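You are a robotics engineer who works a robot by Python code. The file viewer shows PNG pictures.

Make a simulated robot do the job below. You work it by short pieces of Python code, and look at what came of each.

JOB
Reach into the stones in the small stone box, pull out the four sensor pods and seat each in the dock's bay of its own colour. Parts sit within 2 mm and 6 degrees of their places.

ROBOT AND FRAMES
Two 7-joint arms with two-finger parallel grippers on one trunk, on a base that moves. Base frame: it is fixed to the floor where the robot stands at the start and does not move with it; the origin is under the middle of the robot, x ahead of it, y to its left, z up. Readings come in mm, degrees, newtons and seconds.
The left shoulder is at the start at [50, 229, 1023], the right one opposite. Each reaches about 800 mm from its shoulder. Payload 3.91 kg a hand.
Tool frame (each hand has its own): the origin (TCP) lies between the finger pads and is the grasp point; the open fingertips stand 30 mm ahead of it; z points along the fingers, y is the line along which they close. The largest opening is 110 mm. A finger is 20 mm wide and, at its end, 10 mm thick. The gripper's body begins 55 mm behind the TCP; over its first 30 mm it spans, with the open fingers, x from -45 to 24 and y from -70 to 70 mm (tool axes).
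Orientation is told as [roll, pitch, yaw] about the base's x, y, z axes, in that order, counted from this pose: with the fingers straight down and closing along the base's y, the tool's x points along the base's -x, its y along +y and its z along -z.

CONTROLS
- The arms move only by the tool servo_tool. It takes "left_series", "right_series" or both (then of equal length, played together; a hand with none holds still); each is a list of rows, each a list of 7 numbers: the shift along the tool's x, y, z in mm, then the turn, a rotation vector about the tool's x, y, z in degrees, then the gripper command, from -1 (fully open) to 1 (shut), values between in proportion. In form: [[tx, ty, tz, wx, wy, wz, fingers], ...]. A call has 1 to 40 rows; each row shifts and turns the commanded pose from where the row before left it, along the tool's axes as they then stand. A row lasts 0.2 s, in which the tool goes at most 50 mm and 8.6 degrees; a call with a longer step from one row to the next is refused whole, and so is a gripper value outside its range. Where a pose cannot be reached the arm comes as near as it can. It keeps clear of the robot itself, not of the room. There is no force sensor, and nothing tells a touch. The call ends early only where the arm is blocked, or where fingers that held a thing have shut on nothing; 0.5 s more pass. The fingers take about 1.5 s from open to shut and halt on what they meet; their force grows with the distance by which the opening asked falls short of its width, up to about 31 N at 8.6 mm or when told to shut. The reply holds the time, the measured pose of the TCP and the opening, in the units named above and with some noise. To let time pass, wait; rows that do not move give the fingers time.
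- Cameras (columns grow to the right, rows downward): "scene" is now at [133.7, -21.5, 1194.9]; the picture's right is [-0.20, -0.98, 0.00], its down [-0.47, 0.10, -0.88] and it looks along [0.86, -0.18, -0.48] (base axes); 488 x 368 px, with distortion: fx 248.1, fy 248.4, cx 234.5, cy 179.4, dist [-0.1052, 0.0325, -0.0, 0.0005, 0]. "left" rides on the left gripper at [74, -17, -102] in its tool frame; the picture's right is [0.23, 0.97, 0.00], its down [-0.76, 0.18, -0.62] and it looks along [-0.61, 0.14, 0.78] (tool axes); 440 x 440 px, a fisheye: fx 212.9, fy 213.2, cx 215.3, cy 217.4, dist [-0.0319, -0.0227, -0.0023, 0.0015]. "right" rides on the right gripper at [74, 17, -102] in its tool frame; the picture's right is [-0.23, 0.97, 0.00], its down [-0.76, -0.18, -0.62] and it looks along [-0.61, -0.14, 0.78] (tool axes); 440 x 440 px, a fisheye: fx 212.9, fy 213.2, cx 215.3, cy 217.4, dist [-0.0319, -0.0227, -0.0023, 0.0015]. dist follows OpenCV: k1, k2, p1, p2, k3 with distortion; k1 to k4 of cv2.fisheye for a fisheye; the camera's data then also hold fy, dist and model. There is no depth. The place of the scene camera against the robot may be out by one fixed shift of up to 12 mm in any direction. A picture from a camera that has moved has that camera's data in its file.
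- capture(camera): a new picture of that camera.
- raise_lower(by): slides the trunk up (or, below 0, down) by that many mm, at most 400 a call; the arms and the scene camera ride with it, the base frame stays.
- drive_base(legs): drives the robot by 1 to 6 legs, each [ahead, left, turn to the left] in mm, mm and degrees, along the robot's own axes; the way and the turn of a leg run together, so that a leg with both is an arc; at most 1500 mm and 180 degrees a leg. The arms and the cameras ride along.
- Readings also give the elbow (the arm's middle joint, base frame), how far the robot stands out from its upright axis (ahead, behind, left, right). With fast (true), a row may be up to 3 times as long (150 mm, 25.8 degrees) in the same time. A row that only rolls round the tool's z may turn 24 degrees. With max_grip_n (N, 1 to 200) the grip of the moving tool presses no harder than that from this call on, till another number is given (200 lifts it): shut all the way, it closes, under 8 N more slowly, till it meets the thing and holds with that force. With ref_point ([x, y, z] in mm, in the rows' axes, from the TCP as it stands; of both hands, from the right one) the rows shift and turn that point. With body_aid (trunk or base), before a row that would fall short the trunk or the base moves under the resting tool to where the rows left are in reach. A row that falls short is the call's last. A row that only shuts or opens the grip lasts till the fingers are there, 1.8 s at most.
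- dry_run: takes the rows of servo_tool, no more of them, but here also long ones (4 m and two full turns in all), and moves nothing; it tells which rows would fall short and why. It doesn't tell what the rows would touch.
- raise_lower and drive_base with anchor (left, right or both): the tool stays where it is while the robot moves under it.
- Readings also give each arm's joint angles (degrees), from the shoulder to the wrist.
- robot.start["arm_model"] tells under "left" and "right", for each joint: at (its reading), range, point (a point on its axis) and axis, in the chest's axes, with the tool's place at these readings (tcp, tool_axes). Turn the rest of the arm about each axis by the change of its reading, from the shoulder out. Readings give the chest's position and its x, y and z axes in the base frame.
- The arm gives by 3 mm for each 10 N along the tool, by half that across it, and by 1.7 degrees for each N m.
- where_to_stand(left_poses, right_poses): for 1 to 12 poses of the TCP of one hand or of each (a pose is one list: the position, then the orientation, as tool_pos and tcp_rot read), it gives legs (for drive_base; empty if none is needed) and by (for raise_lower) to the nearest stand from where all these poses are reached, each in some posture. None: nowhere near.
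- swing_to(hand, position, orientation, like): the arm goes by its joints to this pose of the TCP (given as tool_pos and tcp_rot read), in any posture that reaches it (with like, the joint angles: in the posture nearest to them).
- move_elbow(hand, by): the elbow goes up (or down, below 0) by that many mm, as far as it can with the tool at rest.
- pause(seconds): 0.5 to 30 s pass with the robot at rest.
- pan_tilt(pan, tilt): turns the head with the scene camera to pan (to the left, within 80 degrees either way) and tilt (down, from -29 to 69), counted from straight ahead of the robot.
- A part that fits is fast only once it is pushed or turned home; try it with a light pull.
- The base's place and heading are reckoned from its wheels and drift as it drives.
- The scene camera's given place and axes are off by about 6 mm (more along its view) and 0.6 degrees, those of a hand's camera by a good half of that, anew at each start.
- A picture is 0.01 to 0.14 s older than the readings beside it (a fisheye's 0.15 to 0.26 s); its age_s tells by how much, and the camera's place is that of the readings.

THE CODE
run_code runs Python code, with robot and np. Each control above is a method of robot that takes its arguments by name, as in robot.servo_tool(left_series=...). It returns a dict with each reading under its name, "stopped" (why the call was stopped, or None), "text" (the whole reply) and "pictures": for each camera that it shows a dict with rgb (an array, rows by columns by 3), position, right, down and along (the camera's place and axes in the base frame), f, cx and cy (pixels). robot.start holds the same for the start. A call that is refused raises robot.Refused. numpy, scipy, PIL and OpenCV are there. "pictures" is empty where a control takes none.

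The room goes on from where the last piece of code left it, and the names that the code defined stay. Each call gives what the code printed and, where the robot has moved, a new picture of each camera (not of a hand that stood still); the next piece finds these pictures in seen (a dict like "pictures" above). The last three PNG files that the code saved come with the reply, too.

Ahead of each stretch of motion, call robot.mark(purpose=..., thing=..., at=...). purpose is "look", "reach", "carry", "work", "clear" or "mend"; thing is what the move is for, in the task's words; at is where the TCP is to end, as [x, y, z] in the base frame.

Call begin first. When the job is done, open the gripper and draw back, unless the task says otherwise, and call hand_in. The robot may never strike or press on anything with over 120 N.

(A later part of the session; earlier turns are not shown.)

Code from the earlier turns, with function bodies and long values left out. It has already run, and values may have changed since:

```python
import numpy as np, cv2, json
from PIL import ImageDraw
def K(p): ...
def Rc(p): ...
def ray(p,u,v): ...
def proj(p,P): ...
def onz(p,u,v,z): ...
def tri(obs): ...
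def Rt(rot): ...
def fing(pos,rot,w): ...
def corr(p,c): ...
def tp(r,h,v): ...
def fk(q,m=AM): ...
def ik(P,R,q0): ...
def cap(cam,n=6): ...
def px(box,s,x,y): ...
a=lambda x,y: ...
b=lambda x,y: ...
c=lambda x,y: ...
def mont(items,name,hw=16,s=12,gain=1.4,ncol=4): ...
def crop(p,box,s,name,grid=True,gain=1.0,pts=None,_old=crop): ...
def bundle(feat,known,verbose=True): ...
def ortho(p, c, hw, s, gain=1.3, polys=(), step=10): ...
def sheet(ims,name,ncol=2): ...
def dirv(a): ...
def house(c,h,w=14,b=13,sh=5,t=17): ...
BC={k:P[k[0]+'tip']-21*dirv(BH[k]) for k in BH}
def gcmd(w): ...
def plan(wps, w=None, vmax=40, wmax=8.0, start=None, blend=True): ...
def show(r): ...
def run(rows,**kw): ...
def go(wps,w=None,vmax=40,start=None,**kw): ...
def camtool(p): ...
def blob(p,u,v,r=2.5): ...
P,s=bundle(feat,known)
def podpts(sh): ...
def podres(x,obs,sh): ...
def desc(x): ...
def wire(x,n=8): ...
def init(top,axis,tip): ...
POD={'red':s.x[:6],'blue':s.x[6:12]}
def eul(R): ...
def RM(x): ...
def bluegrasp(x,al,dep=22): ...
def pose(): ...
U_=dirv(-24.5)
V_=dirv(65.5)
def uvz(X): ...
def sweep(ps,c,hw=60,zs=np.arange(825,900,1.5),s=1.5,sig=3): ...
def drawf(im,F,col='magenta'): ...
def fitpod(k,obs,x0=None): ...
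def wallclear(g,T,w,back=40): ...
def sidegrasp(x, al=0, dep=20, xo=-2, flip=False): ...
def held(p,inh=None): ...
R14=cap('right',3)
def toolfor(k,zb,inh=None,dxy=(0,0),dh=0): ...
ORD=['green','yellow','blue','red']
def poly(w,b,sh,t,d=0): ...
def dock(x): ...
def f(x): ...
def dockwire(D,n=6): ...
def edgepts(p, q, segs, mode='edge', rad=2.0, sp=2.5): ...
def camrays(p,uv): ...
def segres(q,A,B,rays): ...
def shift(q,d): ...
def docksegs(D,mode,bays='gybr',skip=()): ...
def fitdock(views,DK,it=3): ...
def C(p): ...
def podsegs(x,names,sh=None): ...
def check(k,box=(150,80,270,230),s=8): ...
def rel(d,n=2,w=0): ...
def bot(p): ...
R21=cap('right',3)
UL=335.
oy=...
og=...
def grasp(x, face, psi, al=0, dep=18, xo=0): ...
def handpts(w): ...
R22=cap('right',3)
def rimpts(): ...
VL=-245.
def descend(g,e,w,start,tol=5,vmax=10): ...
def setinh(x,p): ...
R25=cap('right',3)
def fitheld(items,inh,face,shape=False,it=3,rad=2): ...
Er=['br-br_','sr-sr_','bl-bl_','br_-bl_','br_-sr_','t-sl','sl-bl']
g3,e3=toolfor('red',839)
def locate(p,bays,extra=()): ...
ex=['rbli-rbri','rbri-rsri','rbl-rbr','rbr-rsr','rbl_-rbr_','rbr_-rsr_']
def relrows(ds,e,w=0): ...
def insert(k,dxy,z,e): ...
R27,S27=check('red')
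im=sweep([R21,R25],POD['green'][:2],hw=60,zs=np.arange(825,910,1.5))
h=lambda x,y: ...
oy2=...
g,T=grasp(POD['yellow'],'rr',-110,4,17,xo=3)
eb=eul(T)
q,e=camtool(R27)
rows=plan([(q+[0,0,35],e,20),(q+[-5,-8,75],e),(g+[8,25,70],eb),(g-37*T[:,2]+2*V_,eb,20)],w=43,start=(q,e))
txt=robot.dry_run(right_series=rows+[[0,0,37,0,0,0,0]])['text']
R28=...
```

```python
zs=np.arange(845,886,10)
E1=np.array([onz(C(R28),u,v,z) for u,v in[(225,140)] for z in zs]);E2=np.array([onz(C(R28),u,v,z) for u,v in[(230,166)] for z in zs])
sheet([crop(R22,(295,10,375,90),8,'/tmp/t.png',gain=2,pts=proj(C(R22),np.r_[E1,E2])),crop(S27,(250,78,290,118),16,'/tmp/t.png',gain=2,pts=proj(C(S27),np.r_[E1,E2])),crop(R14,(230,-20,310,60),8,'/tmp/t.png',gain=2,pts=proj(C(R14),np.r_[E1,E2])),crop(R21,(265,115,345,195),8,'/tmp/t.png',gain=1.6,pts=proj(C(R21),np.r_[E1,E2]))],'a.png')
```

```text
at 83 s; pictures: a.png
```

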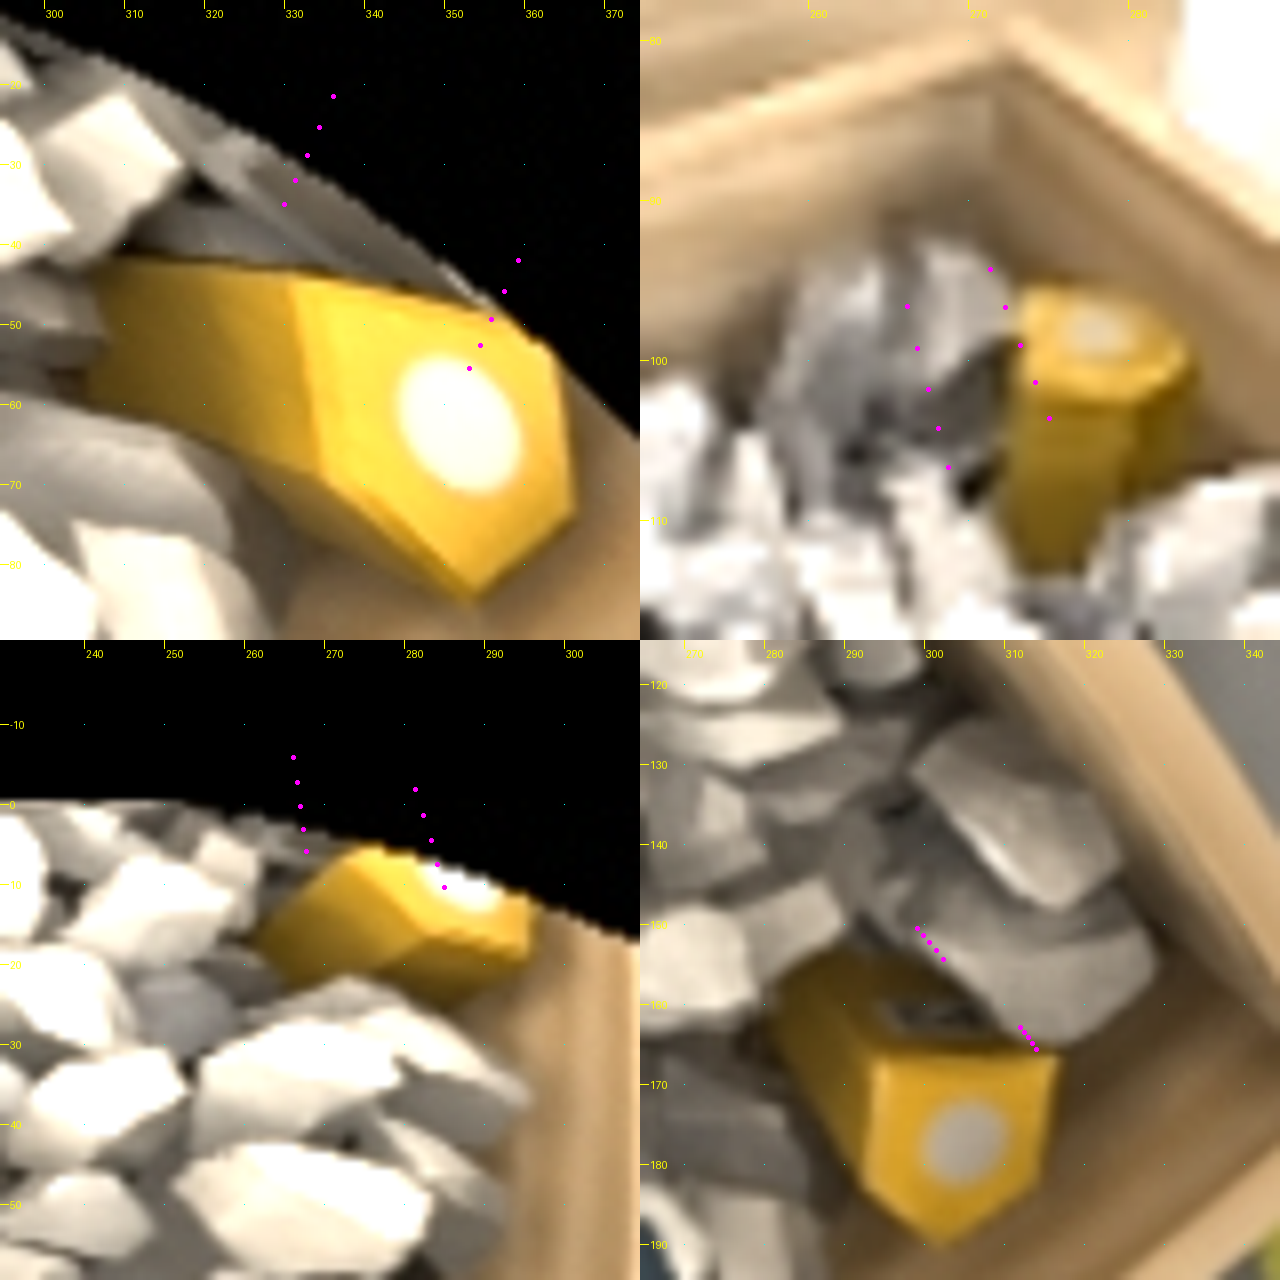

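```python
h=lambda x,y:px((130,90),7,x,y)
oy3=[(o[0],o[1],o[2],o[3],.5) for o in oy2]+[(R28,'d',*h(556,605),2),(R28,'t',*h(462,709)),(R28,'sl',*h(609,708)),(R28,'sr',*h(410,578)),(R28,'br',*h(519,444)),(R28,'bl',*h(729,588)),(R28,'br-br_',*h(522,320)),(R28,'sr-sr_',*h(449,390))]
fitpod('yellow',oy3)
g,T=grasp(POD['yellow'],'rr',-110,4,15.5,xo=2.5);eb=eul(T);print(g,eb,wallclear(g,T,42))
R29,ok=descend(g,eb,43,camtool(R28),vmax=7);print(ok)
crop(R29,(140,110,300,260),7,'a.png',gain=1.7,pts=proj(C(R29),wire(POD['yellow'],3)))
```

```text
[ 0.   0.6  1.1  0.6  1.1  0.6  0.8  0.4  0.6  0.   0.6  0.4 -1.6 -0.1
 -0.1  0.1 -0.1  0.3 -0.1  0.   0.1 -0.   0.2 -0.1  1.   0.3  0.7  0.7
  0.6  0.2  1.3  0.4  0.8  0.3  0.5  0.2 -0.6 -0.4 -1.  -0.5  0.6 -1.1
  0.  -0.7 -0.1 -0.5 -0.4 -0.7 -0.8  0.6]
top [ 882.6 -291.9  876.7] axis [0.009 0.007 1.   ] tilt 0.6 tip [-0.921 -0.389  0.011] head -157.1 side [ 0.389 -0.921  0.003] bottom [ 882.1 -292.4  810. ]
[ 885.1655218  -290.92202684  891.11861429] [  -0.35927519   -4.53842264 -106.51434858] 2.1
t 84.3 stop None pos [888.9, -290.1, 898.4] rot [1.0, -4.5, -107.0] w 42.2 q [97.2, 65.4, -115.1, 57.7, -81.7, 74.5, -97.1] elb [634.6, -136.9, 1156.0] chest [578.7, 404.7, 1144.2]
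err tool [ 0.4  2.9 -7.4] [ 1.3 -0.  -0.4]
False
at 84 s; pictures: scene, right, a.png
```

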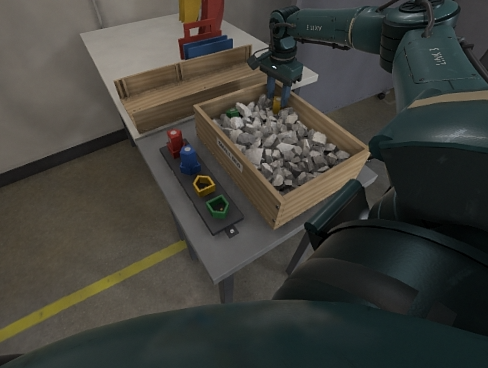

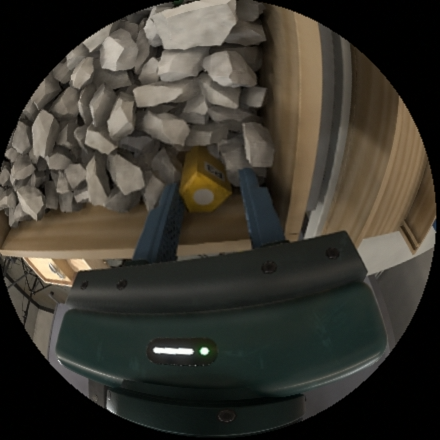

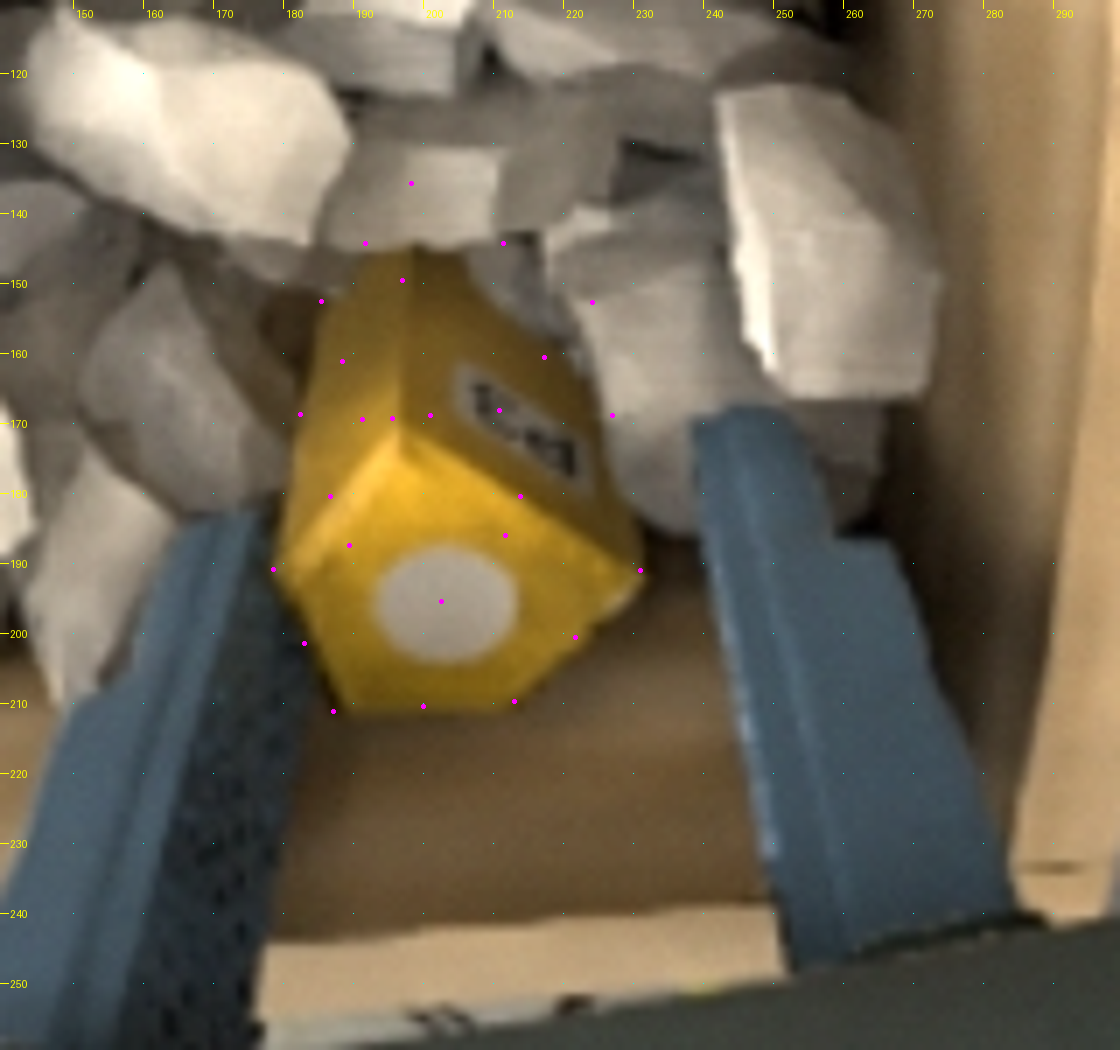

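```python
r=run([[0,0,-6,0,0,0,gcmd(43)],[0,0,0,0,0,0,1]])
R30=cap('right',1);INH=setinh(POD['yellow'],R30)
if 33<r['right_gripper_width']<36.5:
    q,e=g-6*T[:,2],eb
    robot.mark(purpose='carry',thing='yellow sensor pod',at=toolfor('yellow',810)[0].round().tolist())
    r=go([(q+[0,0,20]+.5*V_,e,8),(q+[0,0,60]+3*V_,e,14),(q+[0,0,108]+20*V_,e,30),([875,-150,1008],[0,0,-130])],w=0,start=(q,e)) if False else go([(q+[0,0,20]+.5*V_,e,8),(q+[0,0,60]+3*V_,e,14),(q+[0,0,112]+35*V_,e,30)],w=0,start=(q,e))
R31=cap('right',3);S31=cap('scene',3);print(camtool(R31),toolfor('yellow',810))
u,v=proj(C(S31),held(R31)[:3]).astype(int)
sheet([crop(R31,(165,120,265,230),7,'/tmp/t.png',gain=1.7,pts=proj(C(R31),wire(held(R31),3))),crop(S31,(u-25,v-15,u+25,v+40),14,'/tmp/t.png',gain=1.9,pts=proj(C(S31),wire(held(R31),3)))],'a.png')
```

```text
t 89.3 stop None pos [888.5, -290.1, 899.1] rot [0.6, -4.5, -106.9] w 34.4 q [97.6, 65.5, -115.1, 58.1, -82.0, 75.3, -96.9] elb [631.8, -132.5, 1156.4] chest [579.4, 403.9, 1144.5]
t 91.6 stop None pos [900.9, -256.9, 1009.7] rot [-0.4, -4.2, -106.7] w 34.6 q [110.3, 66.0, -110.6, 64.9, -86.0, 92.0, -91.2] elb [626.5, -132.0, 1187.4] chest [580.1, 402.7, 1144.8]
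(array([ 899.53446359, -257.19824675, 1008.44338736]), array([  -0.41479385,   -4.12342957, -106.72297746])) (array([892.41664936,  53.00418065, 899.18524466]), array([ 0.84379152, -4.10128315, 25.44223752]))
at 92 s; pictures: scene, right, a.png
```

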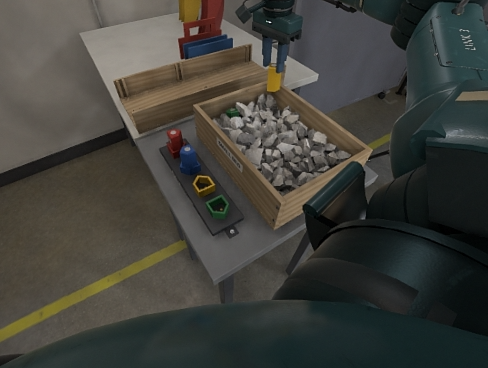

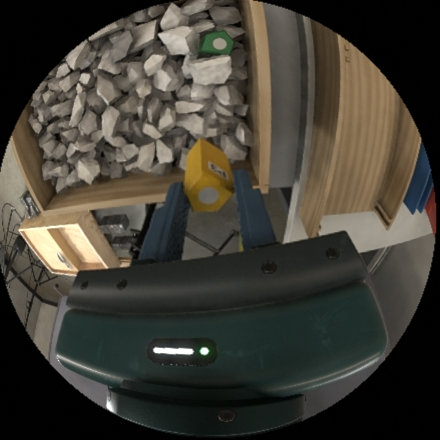

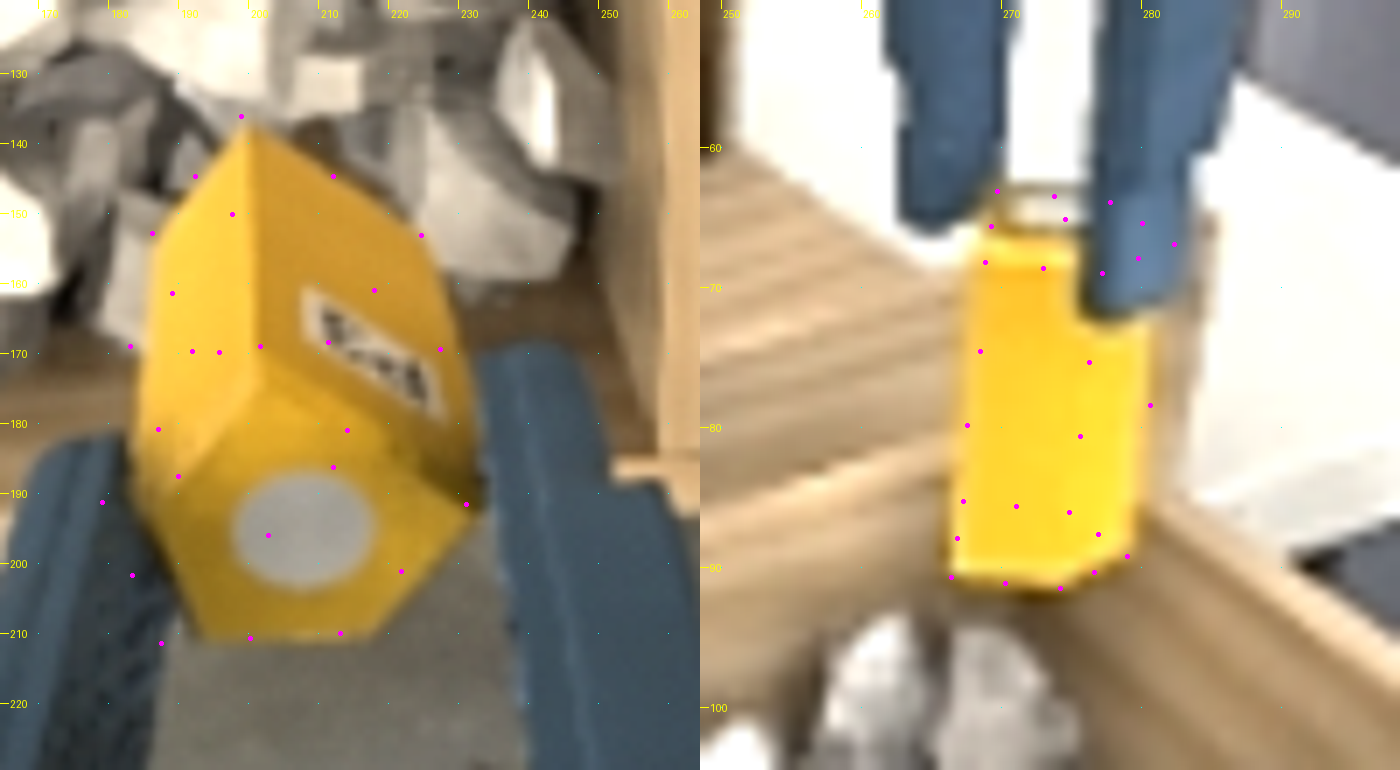

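```python
h=lambda x,y:px((165,120),7,x,y)
itR=(R31,R31,Er,[('d',*h(302,530),2),('br_',*h(249,122)),('bl_',*h(425,241)),('sr_',*h(154,244)),('t',*h(201,643)),('sl',*h(368,641))])
itS=(S31,R31,['br-br_','br_-sr_','sr_-t_'],[('d',274,64.3),('t_',279.5,89.3),('br_',265.8,90.8),('sr_',274.7,92)])
INH,_=fitheld([itR,itS],INH,'rr')
g1,e1=toolfor('yellow',925);g2,e2=toolfor('yellow',865);g3,e3=toolfor('yellow',839);print(g3,e3)
rows=plan([(g1,e1),(g2,e2,30),(g3,e3,14)],w=0,start=camtool(R31));txt=robot.dry_run(right_series=rows)['text'];print(len(rows),txt)
sheet([crop(R31,(165,120,265,230),7,'/tmp/t.png',gain=1.4,pts=proj(C(R31),wire(held(R31),3))),crop(S31,(u-25,v-15,u+25,v+40),14,'/tmp/t.png',gain=1.3,pts=proj(C(S31),wire(held(R31),3)))],'a.png')
```

```text
inh [ 0.1 -1.5 20.6] axis [-0.055  0.059 -0.997] side [-0.771  0.632  0.08 ] foot [ 3.7 -5.4 87.2] shape [14.7 13.   7.7 19.8 66.8] off [-0.   0.   0.  -1.   0.4 -1.2] rms 0.76
[895.61248311  49.50655473 926.42080338] [ 3.38108893 -3.1582925  25.83962847]
22 every row is in reach
at 92 s; pictures: scene, a.png
```

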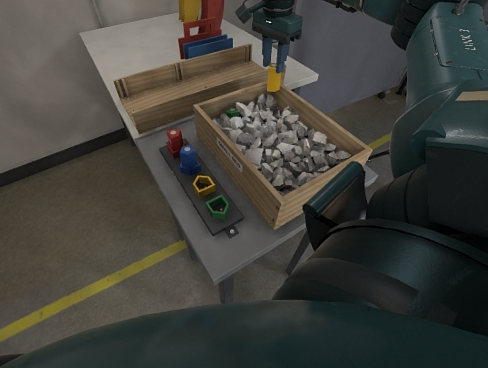

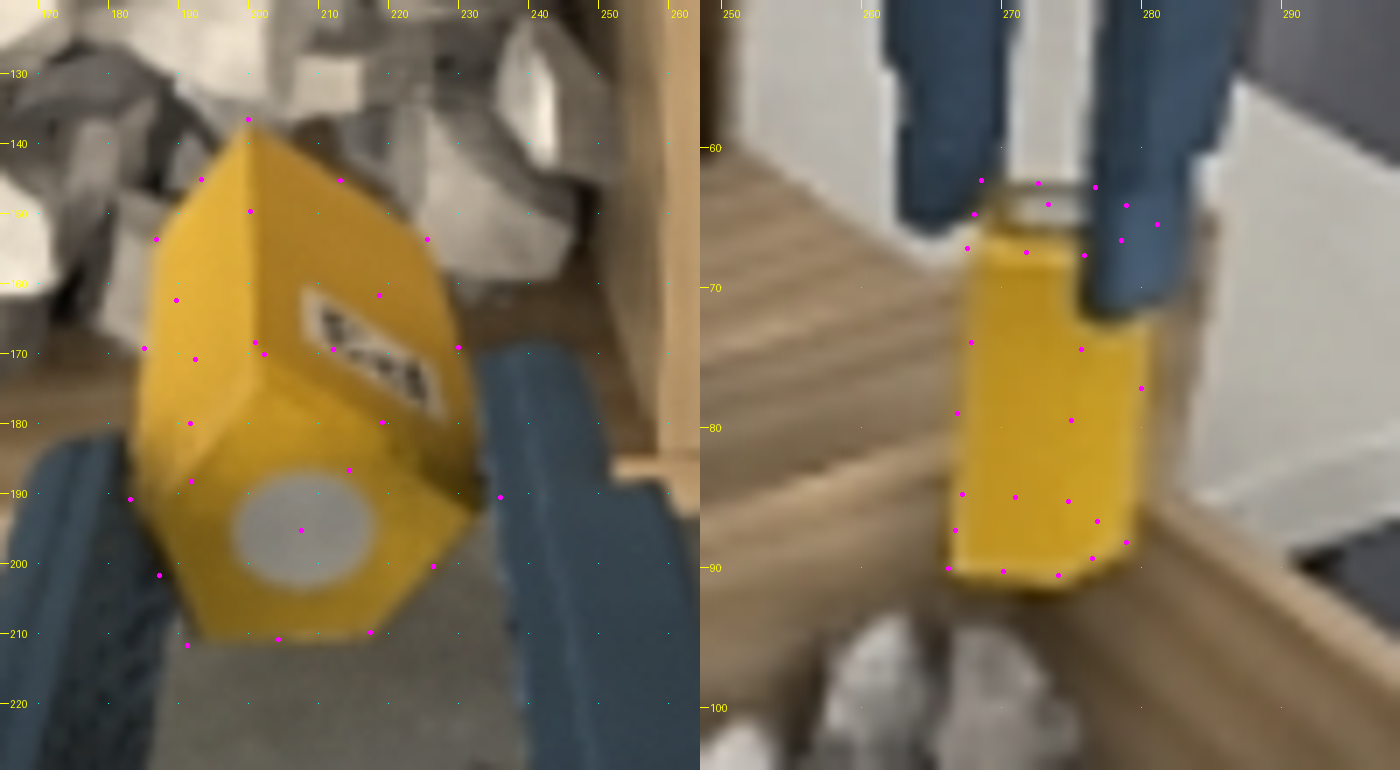

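```python
r=run(rows);R32,S32=check('yellow')
ex=[n.replace('r','y',1).replace('-r','-y') for n in ['rbli-rbri','rbri-rsri','rbl-rbr','rbr-rsr','rbl_-rbr_','rbr_-rsr_']];print(ex)
B,x=locate(R32,'',ex);B,x=locate(R32,'g',ex);print(BC['yellow']-B)
```

```text
t 97.0 stop None pos [898.4, 47.6, 923.9] rot [3.1, -3.2, 25.7] w 34.6 q [102.4, 62.8, -110.6, 116.9, -86.8, 75.2, -168.6] elb [648.0, -132.1, 1172.8] chest [580.0, 402.7, 1144.6]
top [898.8  48.4 902.2] axis [-0.003  0.003  1.   ] tilt 0.2 tip [ 0.907 -0.421  0.004] head -24.9 side [ 0.421  0.907 -0.001] bottom [899.   48.2 835.5]
bay [896.7  49.8 832.5] -24.7
['ybli-ybri', 'ybri-ysri', 'ybl-ybr', 'ybr-ysr', 'ybl_-ybr_', 'ybr_-ysr_']
shift [-1.27 -1.62  1.32 -0.02  0.04 -0.  ] rms 1.06 foot [897.6  46.5 836.8]
shift [-1.65 -1.86  3.43 -0.01  0.15 -0.27] rms 0.92 foot [897.   45.9 838.7]
[-0.30028555  3.82403177 -6.23672429]
at 97 s; pictures: scene, right, a.png, b.png
```

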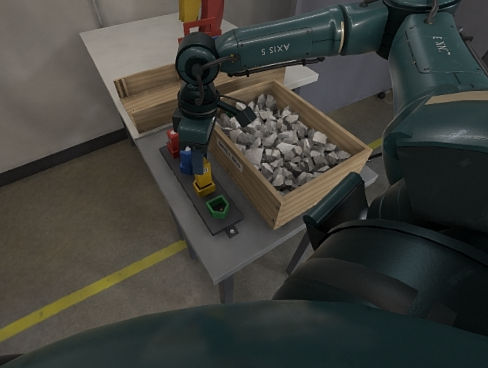

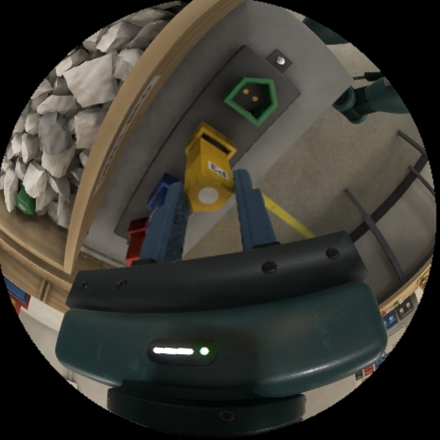

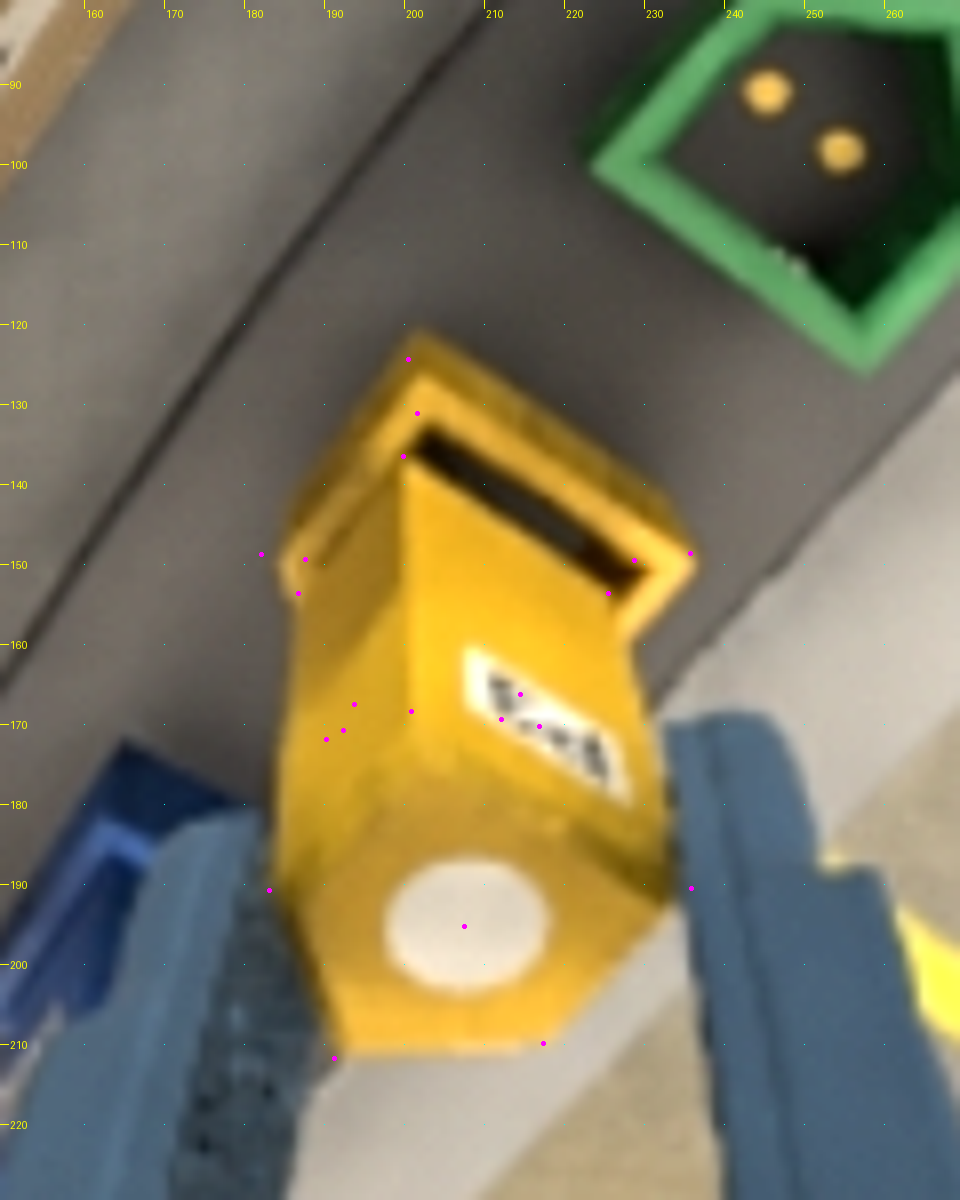

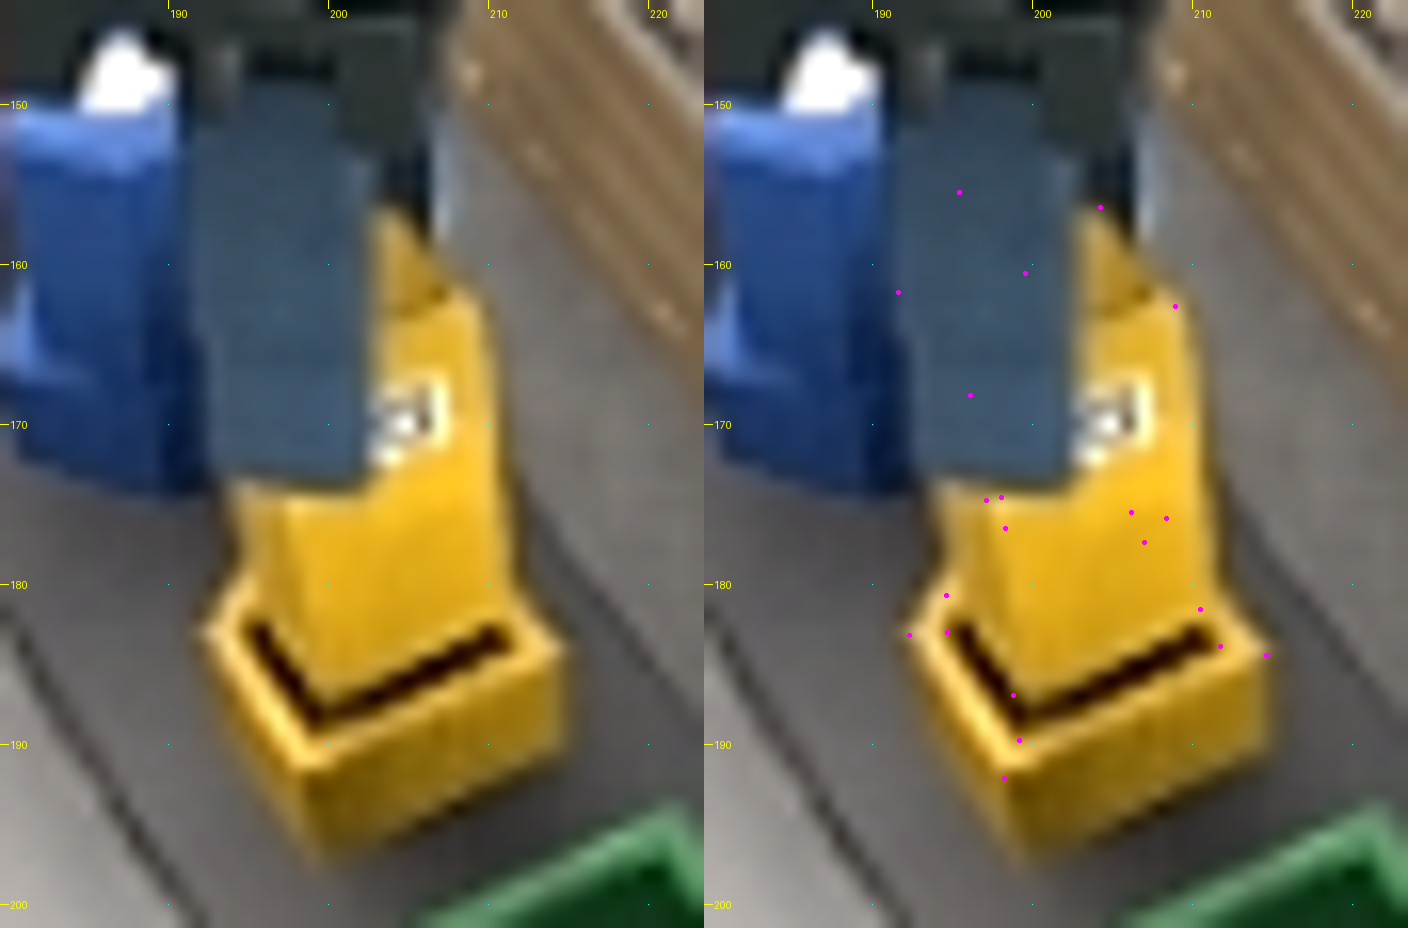

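```python
def insert(k,dxy,z,e):
    r=run(relrows([[dxy[0],dxy[1],0],[0,0,-3],[0,0,-(z-828)]],e))
    p=cap('right',1);b=bot(p);print('after entry',b)
    if b[2]<827.5 and not r['stopped']:
        robot.mark(purpose='work',thing=k+' sensor pod',at=toolfor(k,810)[0].round().tolist())
        r=run(relrows([[0,0,-8],[0,0,-7],[0,0,-4]],e))
insert('yellow',(-0.4,3.1),837.5,e3)
R33,S33=check('yellow');locate(R33,'g',ex)
```

```text
t 97.9 stop None pos [897.7, 52.0, 912.6] rot [3.1, -3.2, 25.7] w 34.6 q [100.9, 62.4, -111.1, 117.0, -88.3, 73.8, -167.9] elb [649.4, -129.5, 1165.7] chest [580.1, 402.7, 1144.6]
after entry [898.3  52.1 824.4]
t 98.7 stop None pos [896.9, 51.0, 900.5] rot [3.1, -3.4, 25.7] w 34.6 q [99.1, 62.0, -111.5, 116.5, -89.8, 72.2, -167.9] elb [652.6, -132.4, 1161.0] chest [577.9, 403.4, 1145.4]
top [897.1  51.9 880.3] axis [-0.007  0.004  1.   ] tilt 0.5 tip [ 0.908 -0.419  0.008] head -24.8 side [ 0.419  0.908 -0.001] bottom [897.6  51.6 813.5]
bay [896.7  49.8 832.5] -24.7
shift [ 0.71 -2.67 -0.23 -0.01  0.    2.01] rms 2.05 foot [897.4  51.7 813.3]
at 99 s; pictures: scene, right, a.png, b.png
```

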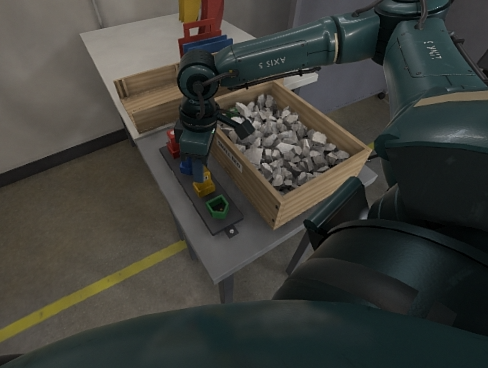

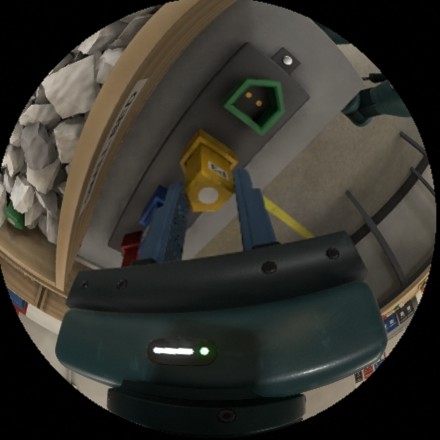

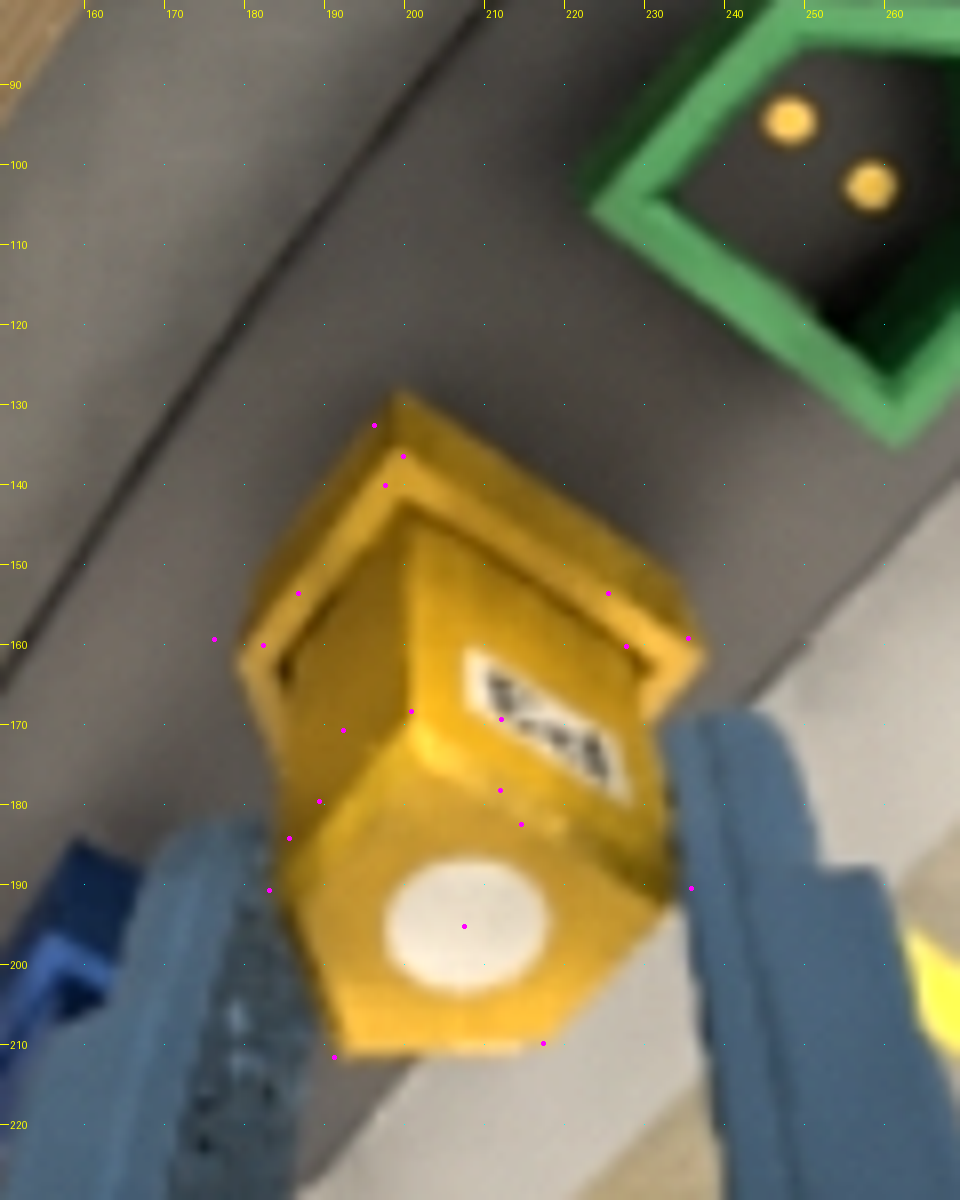

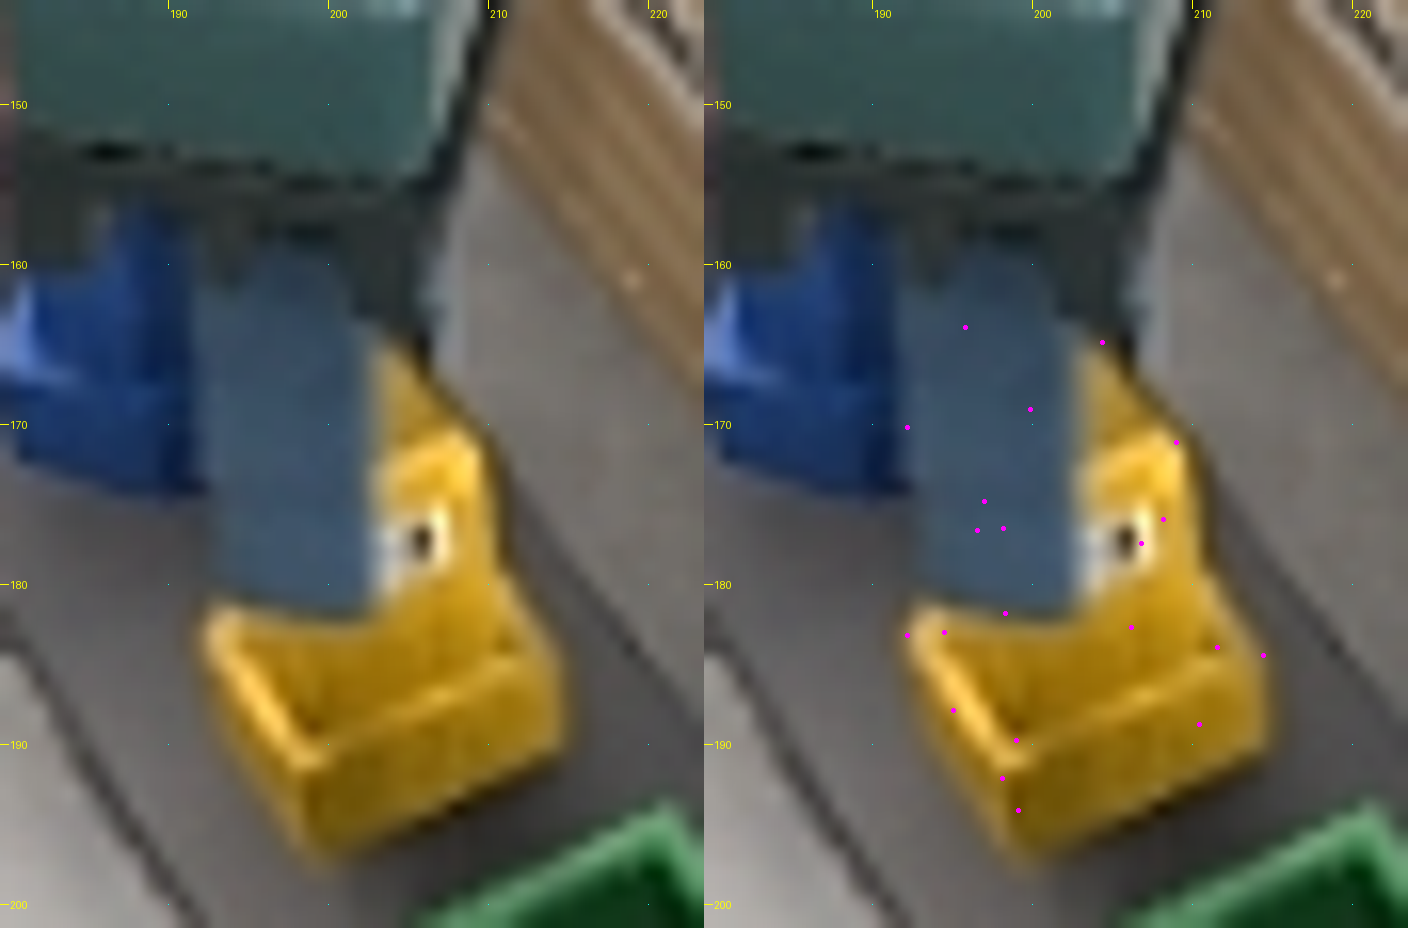

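```python
h=lambda x,y:px((235,85),7,x-630,y)
og2=og[:-3]+[(R25,'d',*h(970,319),2),(R25,'t',*h(986,205)),(R25,'sl',*h(893,252)),(R25,'bl',*h(868,373)),(R25,'sr',*h(1043,292)),(R25,'br',*h(1026,400),.5),(R25,'sl-sl_',*h(828,226)),(R25,'bl-bl_',*h(814,350)),(R25,'t-t_',*h(920,185))]
x=fitpod('green',og2);UL=336.
for al in(0,-5,-9,-14):
    g,T=grasp(x,'base',-226,al,15,xo=-1);print(al,g.round(1),eul(T).round(1),wallclear(g,T,42))
g,T=grasp(x,'base',-226,-7,15,xo=-1);eb=eul(T)
hv=g+17*V_-42*T[:,2];q,e=camtool(R33)
a0=(q+[0,0,55],np.array([0,0,e[2]]));a1=(hv+[0,0,12],np.array([0,0,eb[2]+6]))
rows=plan([(q+[0,0,25],e,20),a0],w=42,start=(q,e),blend=False)+plan([a1],w=42,wmax=16,start=a0,blend=False)+plan([(hv,eb,10)],w=42,start=a1,blend=False)
txt=robot.dry_run(right_series=rows+plan([(g,eb)],start=(hv,eb)))['text'];print(len(rows),txt)
if 'every' in txt:
    robot.mark(purpose='clear',thing='yellow sensor pod',at=a0[0].round().tolist())
    r=run(relrows([[0,0,6]],e)+[[0,0,0,0,0,0,gcmd(42)]])
    robot.mark(purpose='reach',thing='green sensor pod',at=g.round().tolist())
    try: r=run(rows)
    except robot.Refused as ex_:
        print(ex_);r=go([(q+[0,0,25],e,20),(a0[0],a0[1]-[0,0,8]),(hv+[0,0,12],eb+[0,0,8]),(hv,eb,10)],w=42,start=(q,e))
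    R34=cap('right',3);S34=cap('scene',4);print(camtool(R34),hv)
    crop(R34,(110,80,340,260),6,'a.png',gain=1.5,pts=proj(C(R34),np.r_[wire(x,3),fing(g,eb,42),rimpts()]))
    crop(S34,(150,80,290,230),7,'b.png',gain=1.6,pts=proj(C(S34),np.array([np.r_[BC[k][:2],877.5] for k in ORD])))
```

```text
[-0.7 -0.6  0.7 -0.5  1.2 -1.6  0.9 -0.5  0.9  0.4 -0.2 -0.7 -0.7 -0.6
  0.1 -0.4  0.3 -2.  -0.2 -1.7  0.9 -0.1 -0.  -0.4  0.3 -1.2  0.5 -0.5
  0.3 -1.3  0.6  0.5  0.1 -0.2]
top [ 961.2 -167.4  879.5] axis [ 0.226 -0.103  0.969] tilt 14.4 tip [ 0.704  0.705 -0.089] head 45.0 side [-0.674  0.702  0.232] bottom [ 946.1 -160.5  814.8]
0 [ 966.3 -165.9  893.9] [   5.2  -13.4 -226.2] 2.1
-5 [ 964.5 -164.1  894.4] [   5.1   -8.4 -225.7] 5.8
-9 [ 963.  -162.6  894.7] [   5.1   -4.4 -225.4] 8.5
-14 [ 961.2 -160.7  894.8] [   5.1    0.5 -224.9] 12.0
20 every row is in reach
t 99.6 stop None pos [897.3, 50.3, 898.0] rot [3.0, -3.2, 25.7] w 42.3 q [98.9, 62.0, -111.5, 116.6, -90.1, 72.2, -167.7] elb [652.9, -131.6, 1164.3] chest [578.8, 403.3, 1143.5]
row 3 steps farther than a row can; nothing moved
t 106.9 stop None pos [977.9, -148.9, 934.1] rot [5.1, -6.7, 134.7] w 42.3 q [100.1, 49.6, -113.8, 61.8, -76.2, 87.5, 39.2] elb [711.7, -104.2, 1173.8] chest [579.9, 404.4, 1144.2]
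(array([ 976.91715963, -148.68551899,  933.68302063]), array([   5.09246273,   -6.68532707, -225.23176691])) [ 976.78465982 -148.56088459  936.13672136]
at 108 s; pictures: scene, right, a.png, b.png
```

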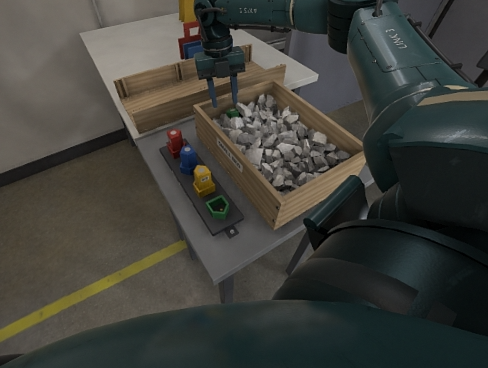

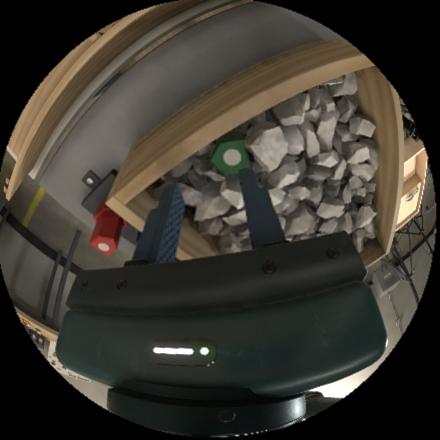

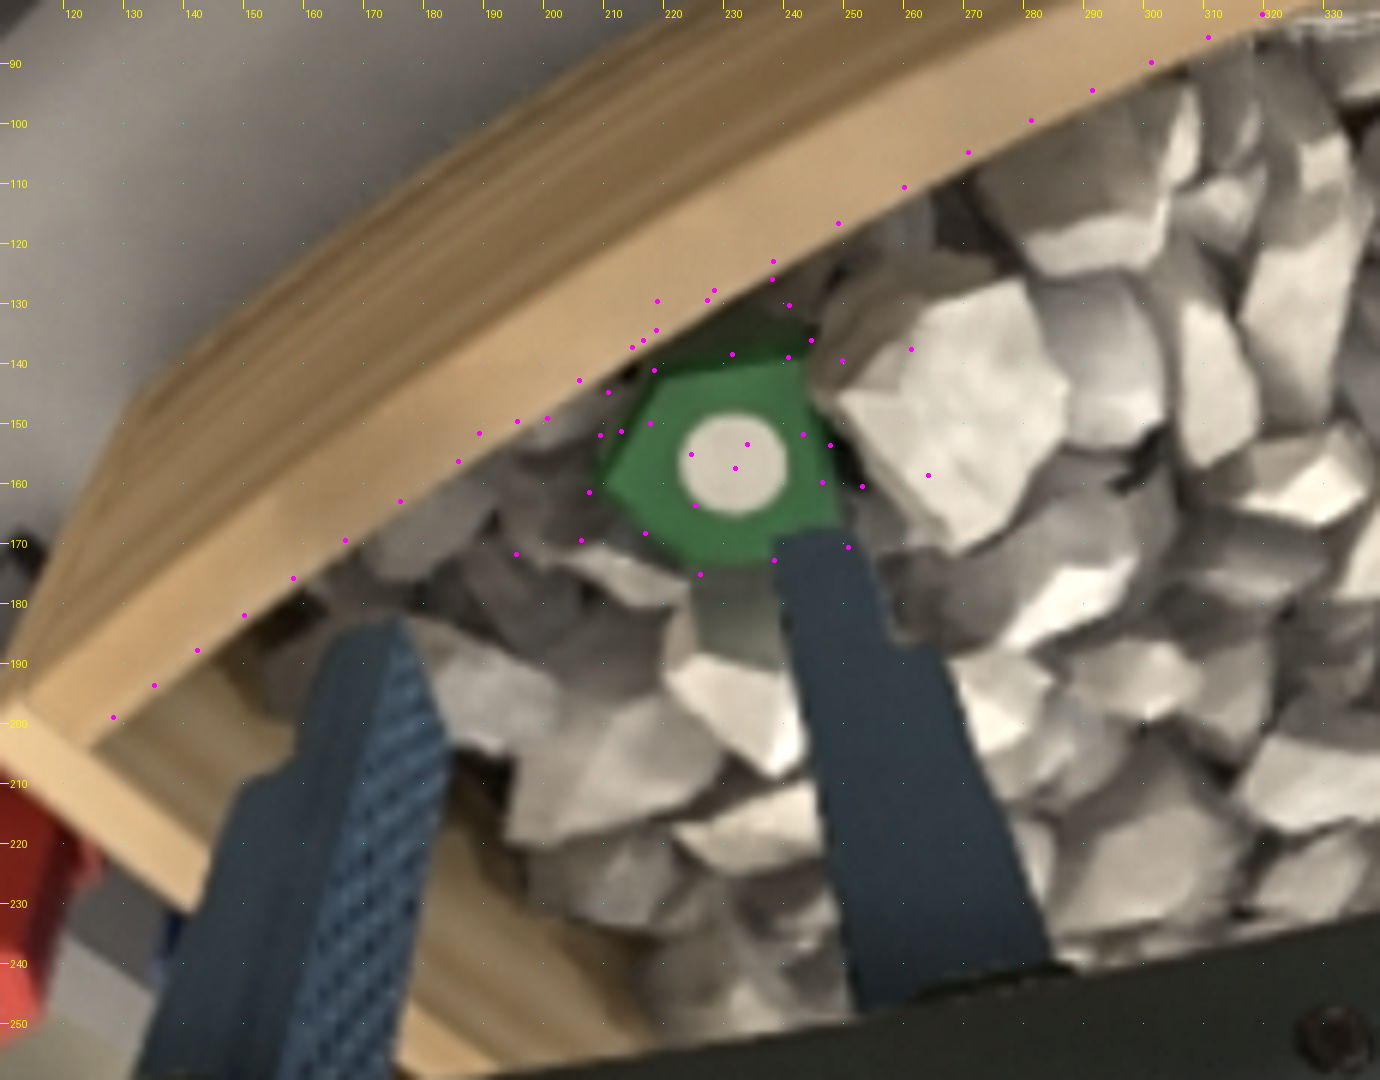

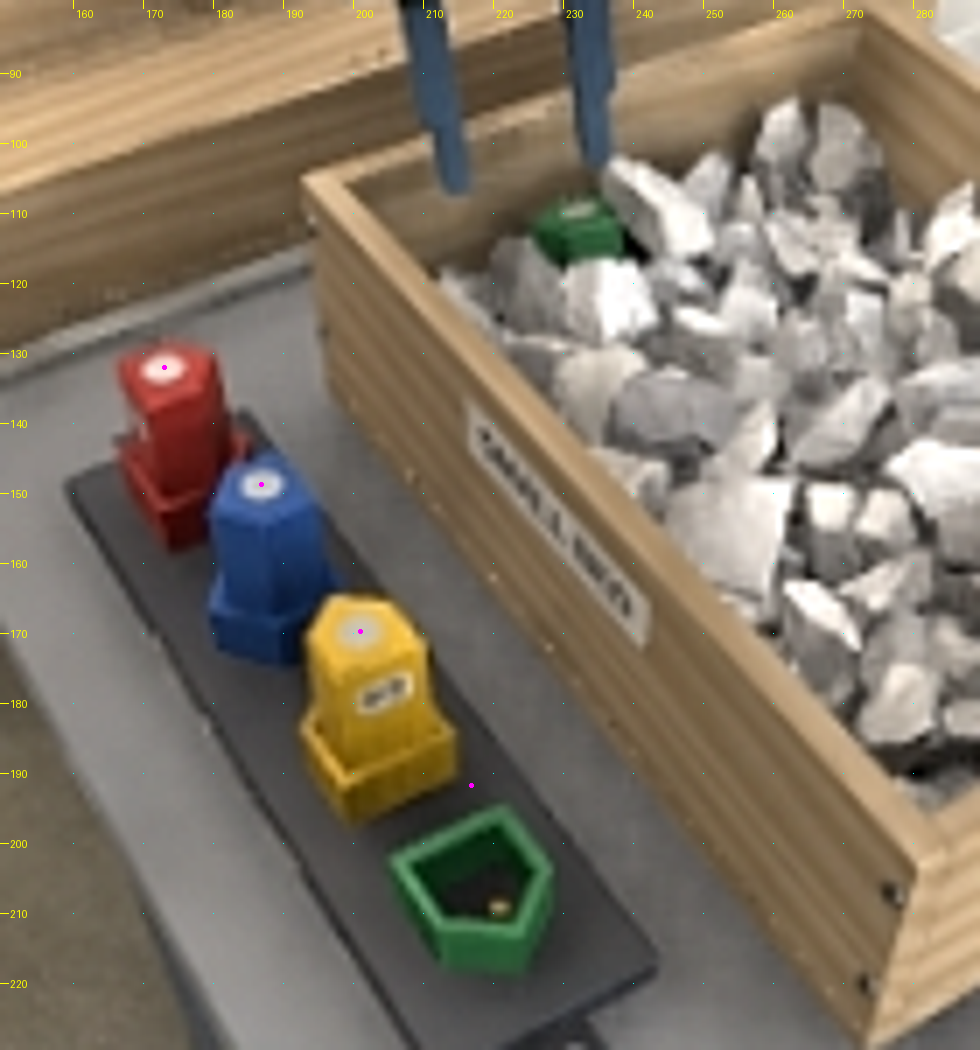

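```python
tipc=g+30*T[:,2];es=np.array([0,-7,eb[2]]);Ts=Rt(es)
def attip(c,z,e): return np.r_[c[:2],z]-30*Rt(e)[:,2]
w1=attip(tipc+18*V_,885,es);w2=attip(tipc-14*V_,882.5,es);w3=g-21*T[:,2]
print(w1,w2,w3,[wallclear(w,Ts,42,2) for w in(w1,w2)])
robot.mark(purpose='work',thing='stones round the green sensor pod',at=w2.round().tolist())
st_=((camtool(R34)[0]+hv)/2,camtool(R34)[1])
r=go([(w1,es,12),(w2,es,7)],w=42,start=st_)
R35=cap('right',1)
robot.mark(purpose='reach',thing='green sensor pod',at=g.round().tolist())
r=go([(w3,eb,10)],w=42,start=(w2,es))
R36=cap('right',2);S36=cap('scene',2);print(camtool(R36))
sheet([crop(p,(140,110,330,260),4,'/tmp/t.png',gain=1.6,pts=proj(C(p),np.r_[wire(x,2),fing(g,eb,42)])) for p in(R35,R36)],'a.png')
crop(S36,(195,80,285,150),11,'b.png',gain=1.6)
```

```text
[ 969.55055264 -149.02193503  914.77638455] [ 956.28036888 -178.1406957   912.27638455] [ 966.75696965 -163.66911816  915.3520712 ] [np.float64(12.4), np.float64(12.1)]
t 109.7 stop None pos [958.2, -177.1, 916.7] rot [0.3, -6.5, 134.5] w 42.0 q [98.7, 54.4, -114.6, 60.7, -73.2, 82.9, 33.3] elb [690.8, -115.1, 1164.5] chest [580.0, 403.8, 1144.8]
t 110.6 stop None pos [967.1, -163.8, 915.4] rot [5.3, -6.2, 133.8] w 42.4 q [99.3, 51.1, -116.1, 61.7, -75.9, 84.6, 38.1] elb [705.7, -107.0, 1169.9] chest [580.1, 403.3, 1144.6]
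(array([ 966.12330315, -164.03760585,  915.12858224]), array([   5.19334422,   -6.30566888, -226.17018396]))
at 111 s; pictures: scene, right, a.png, b.png
```

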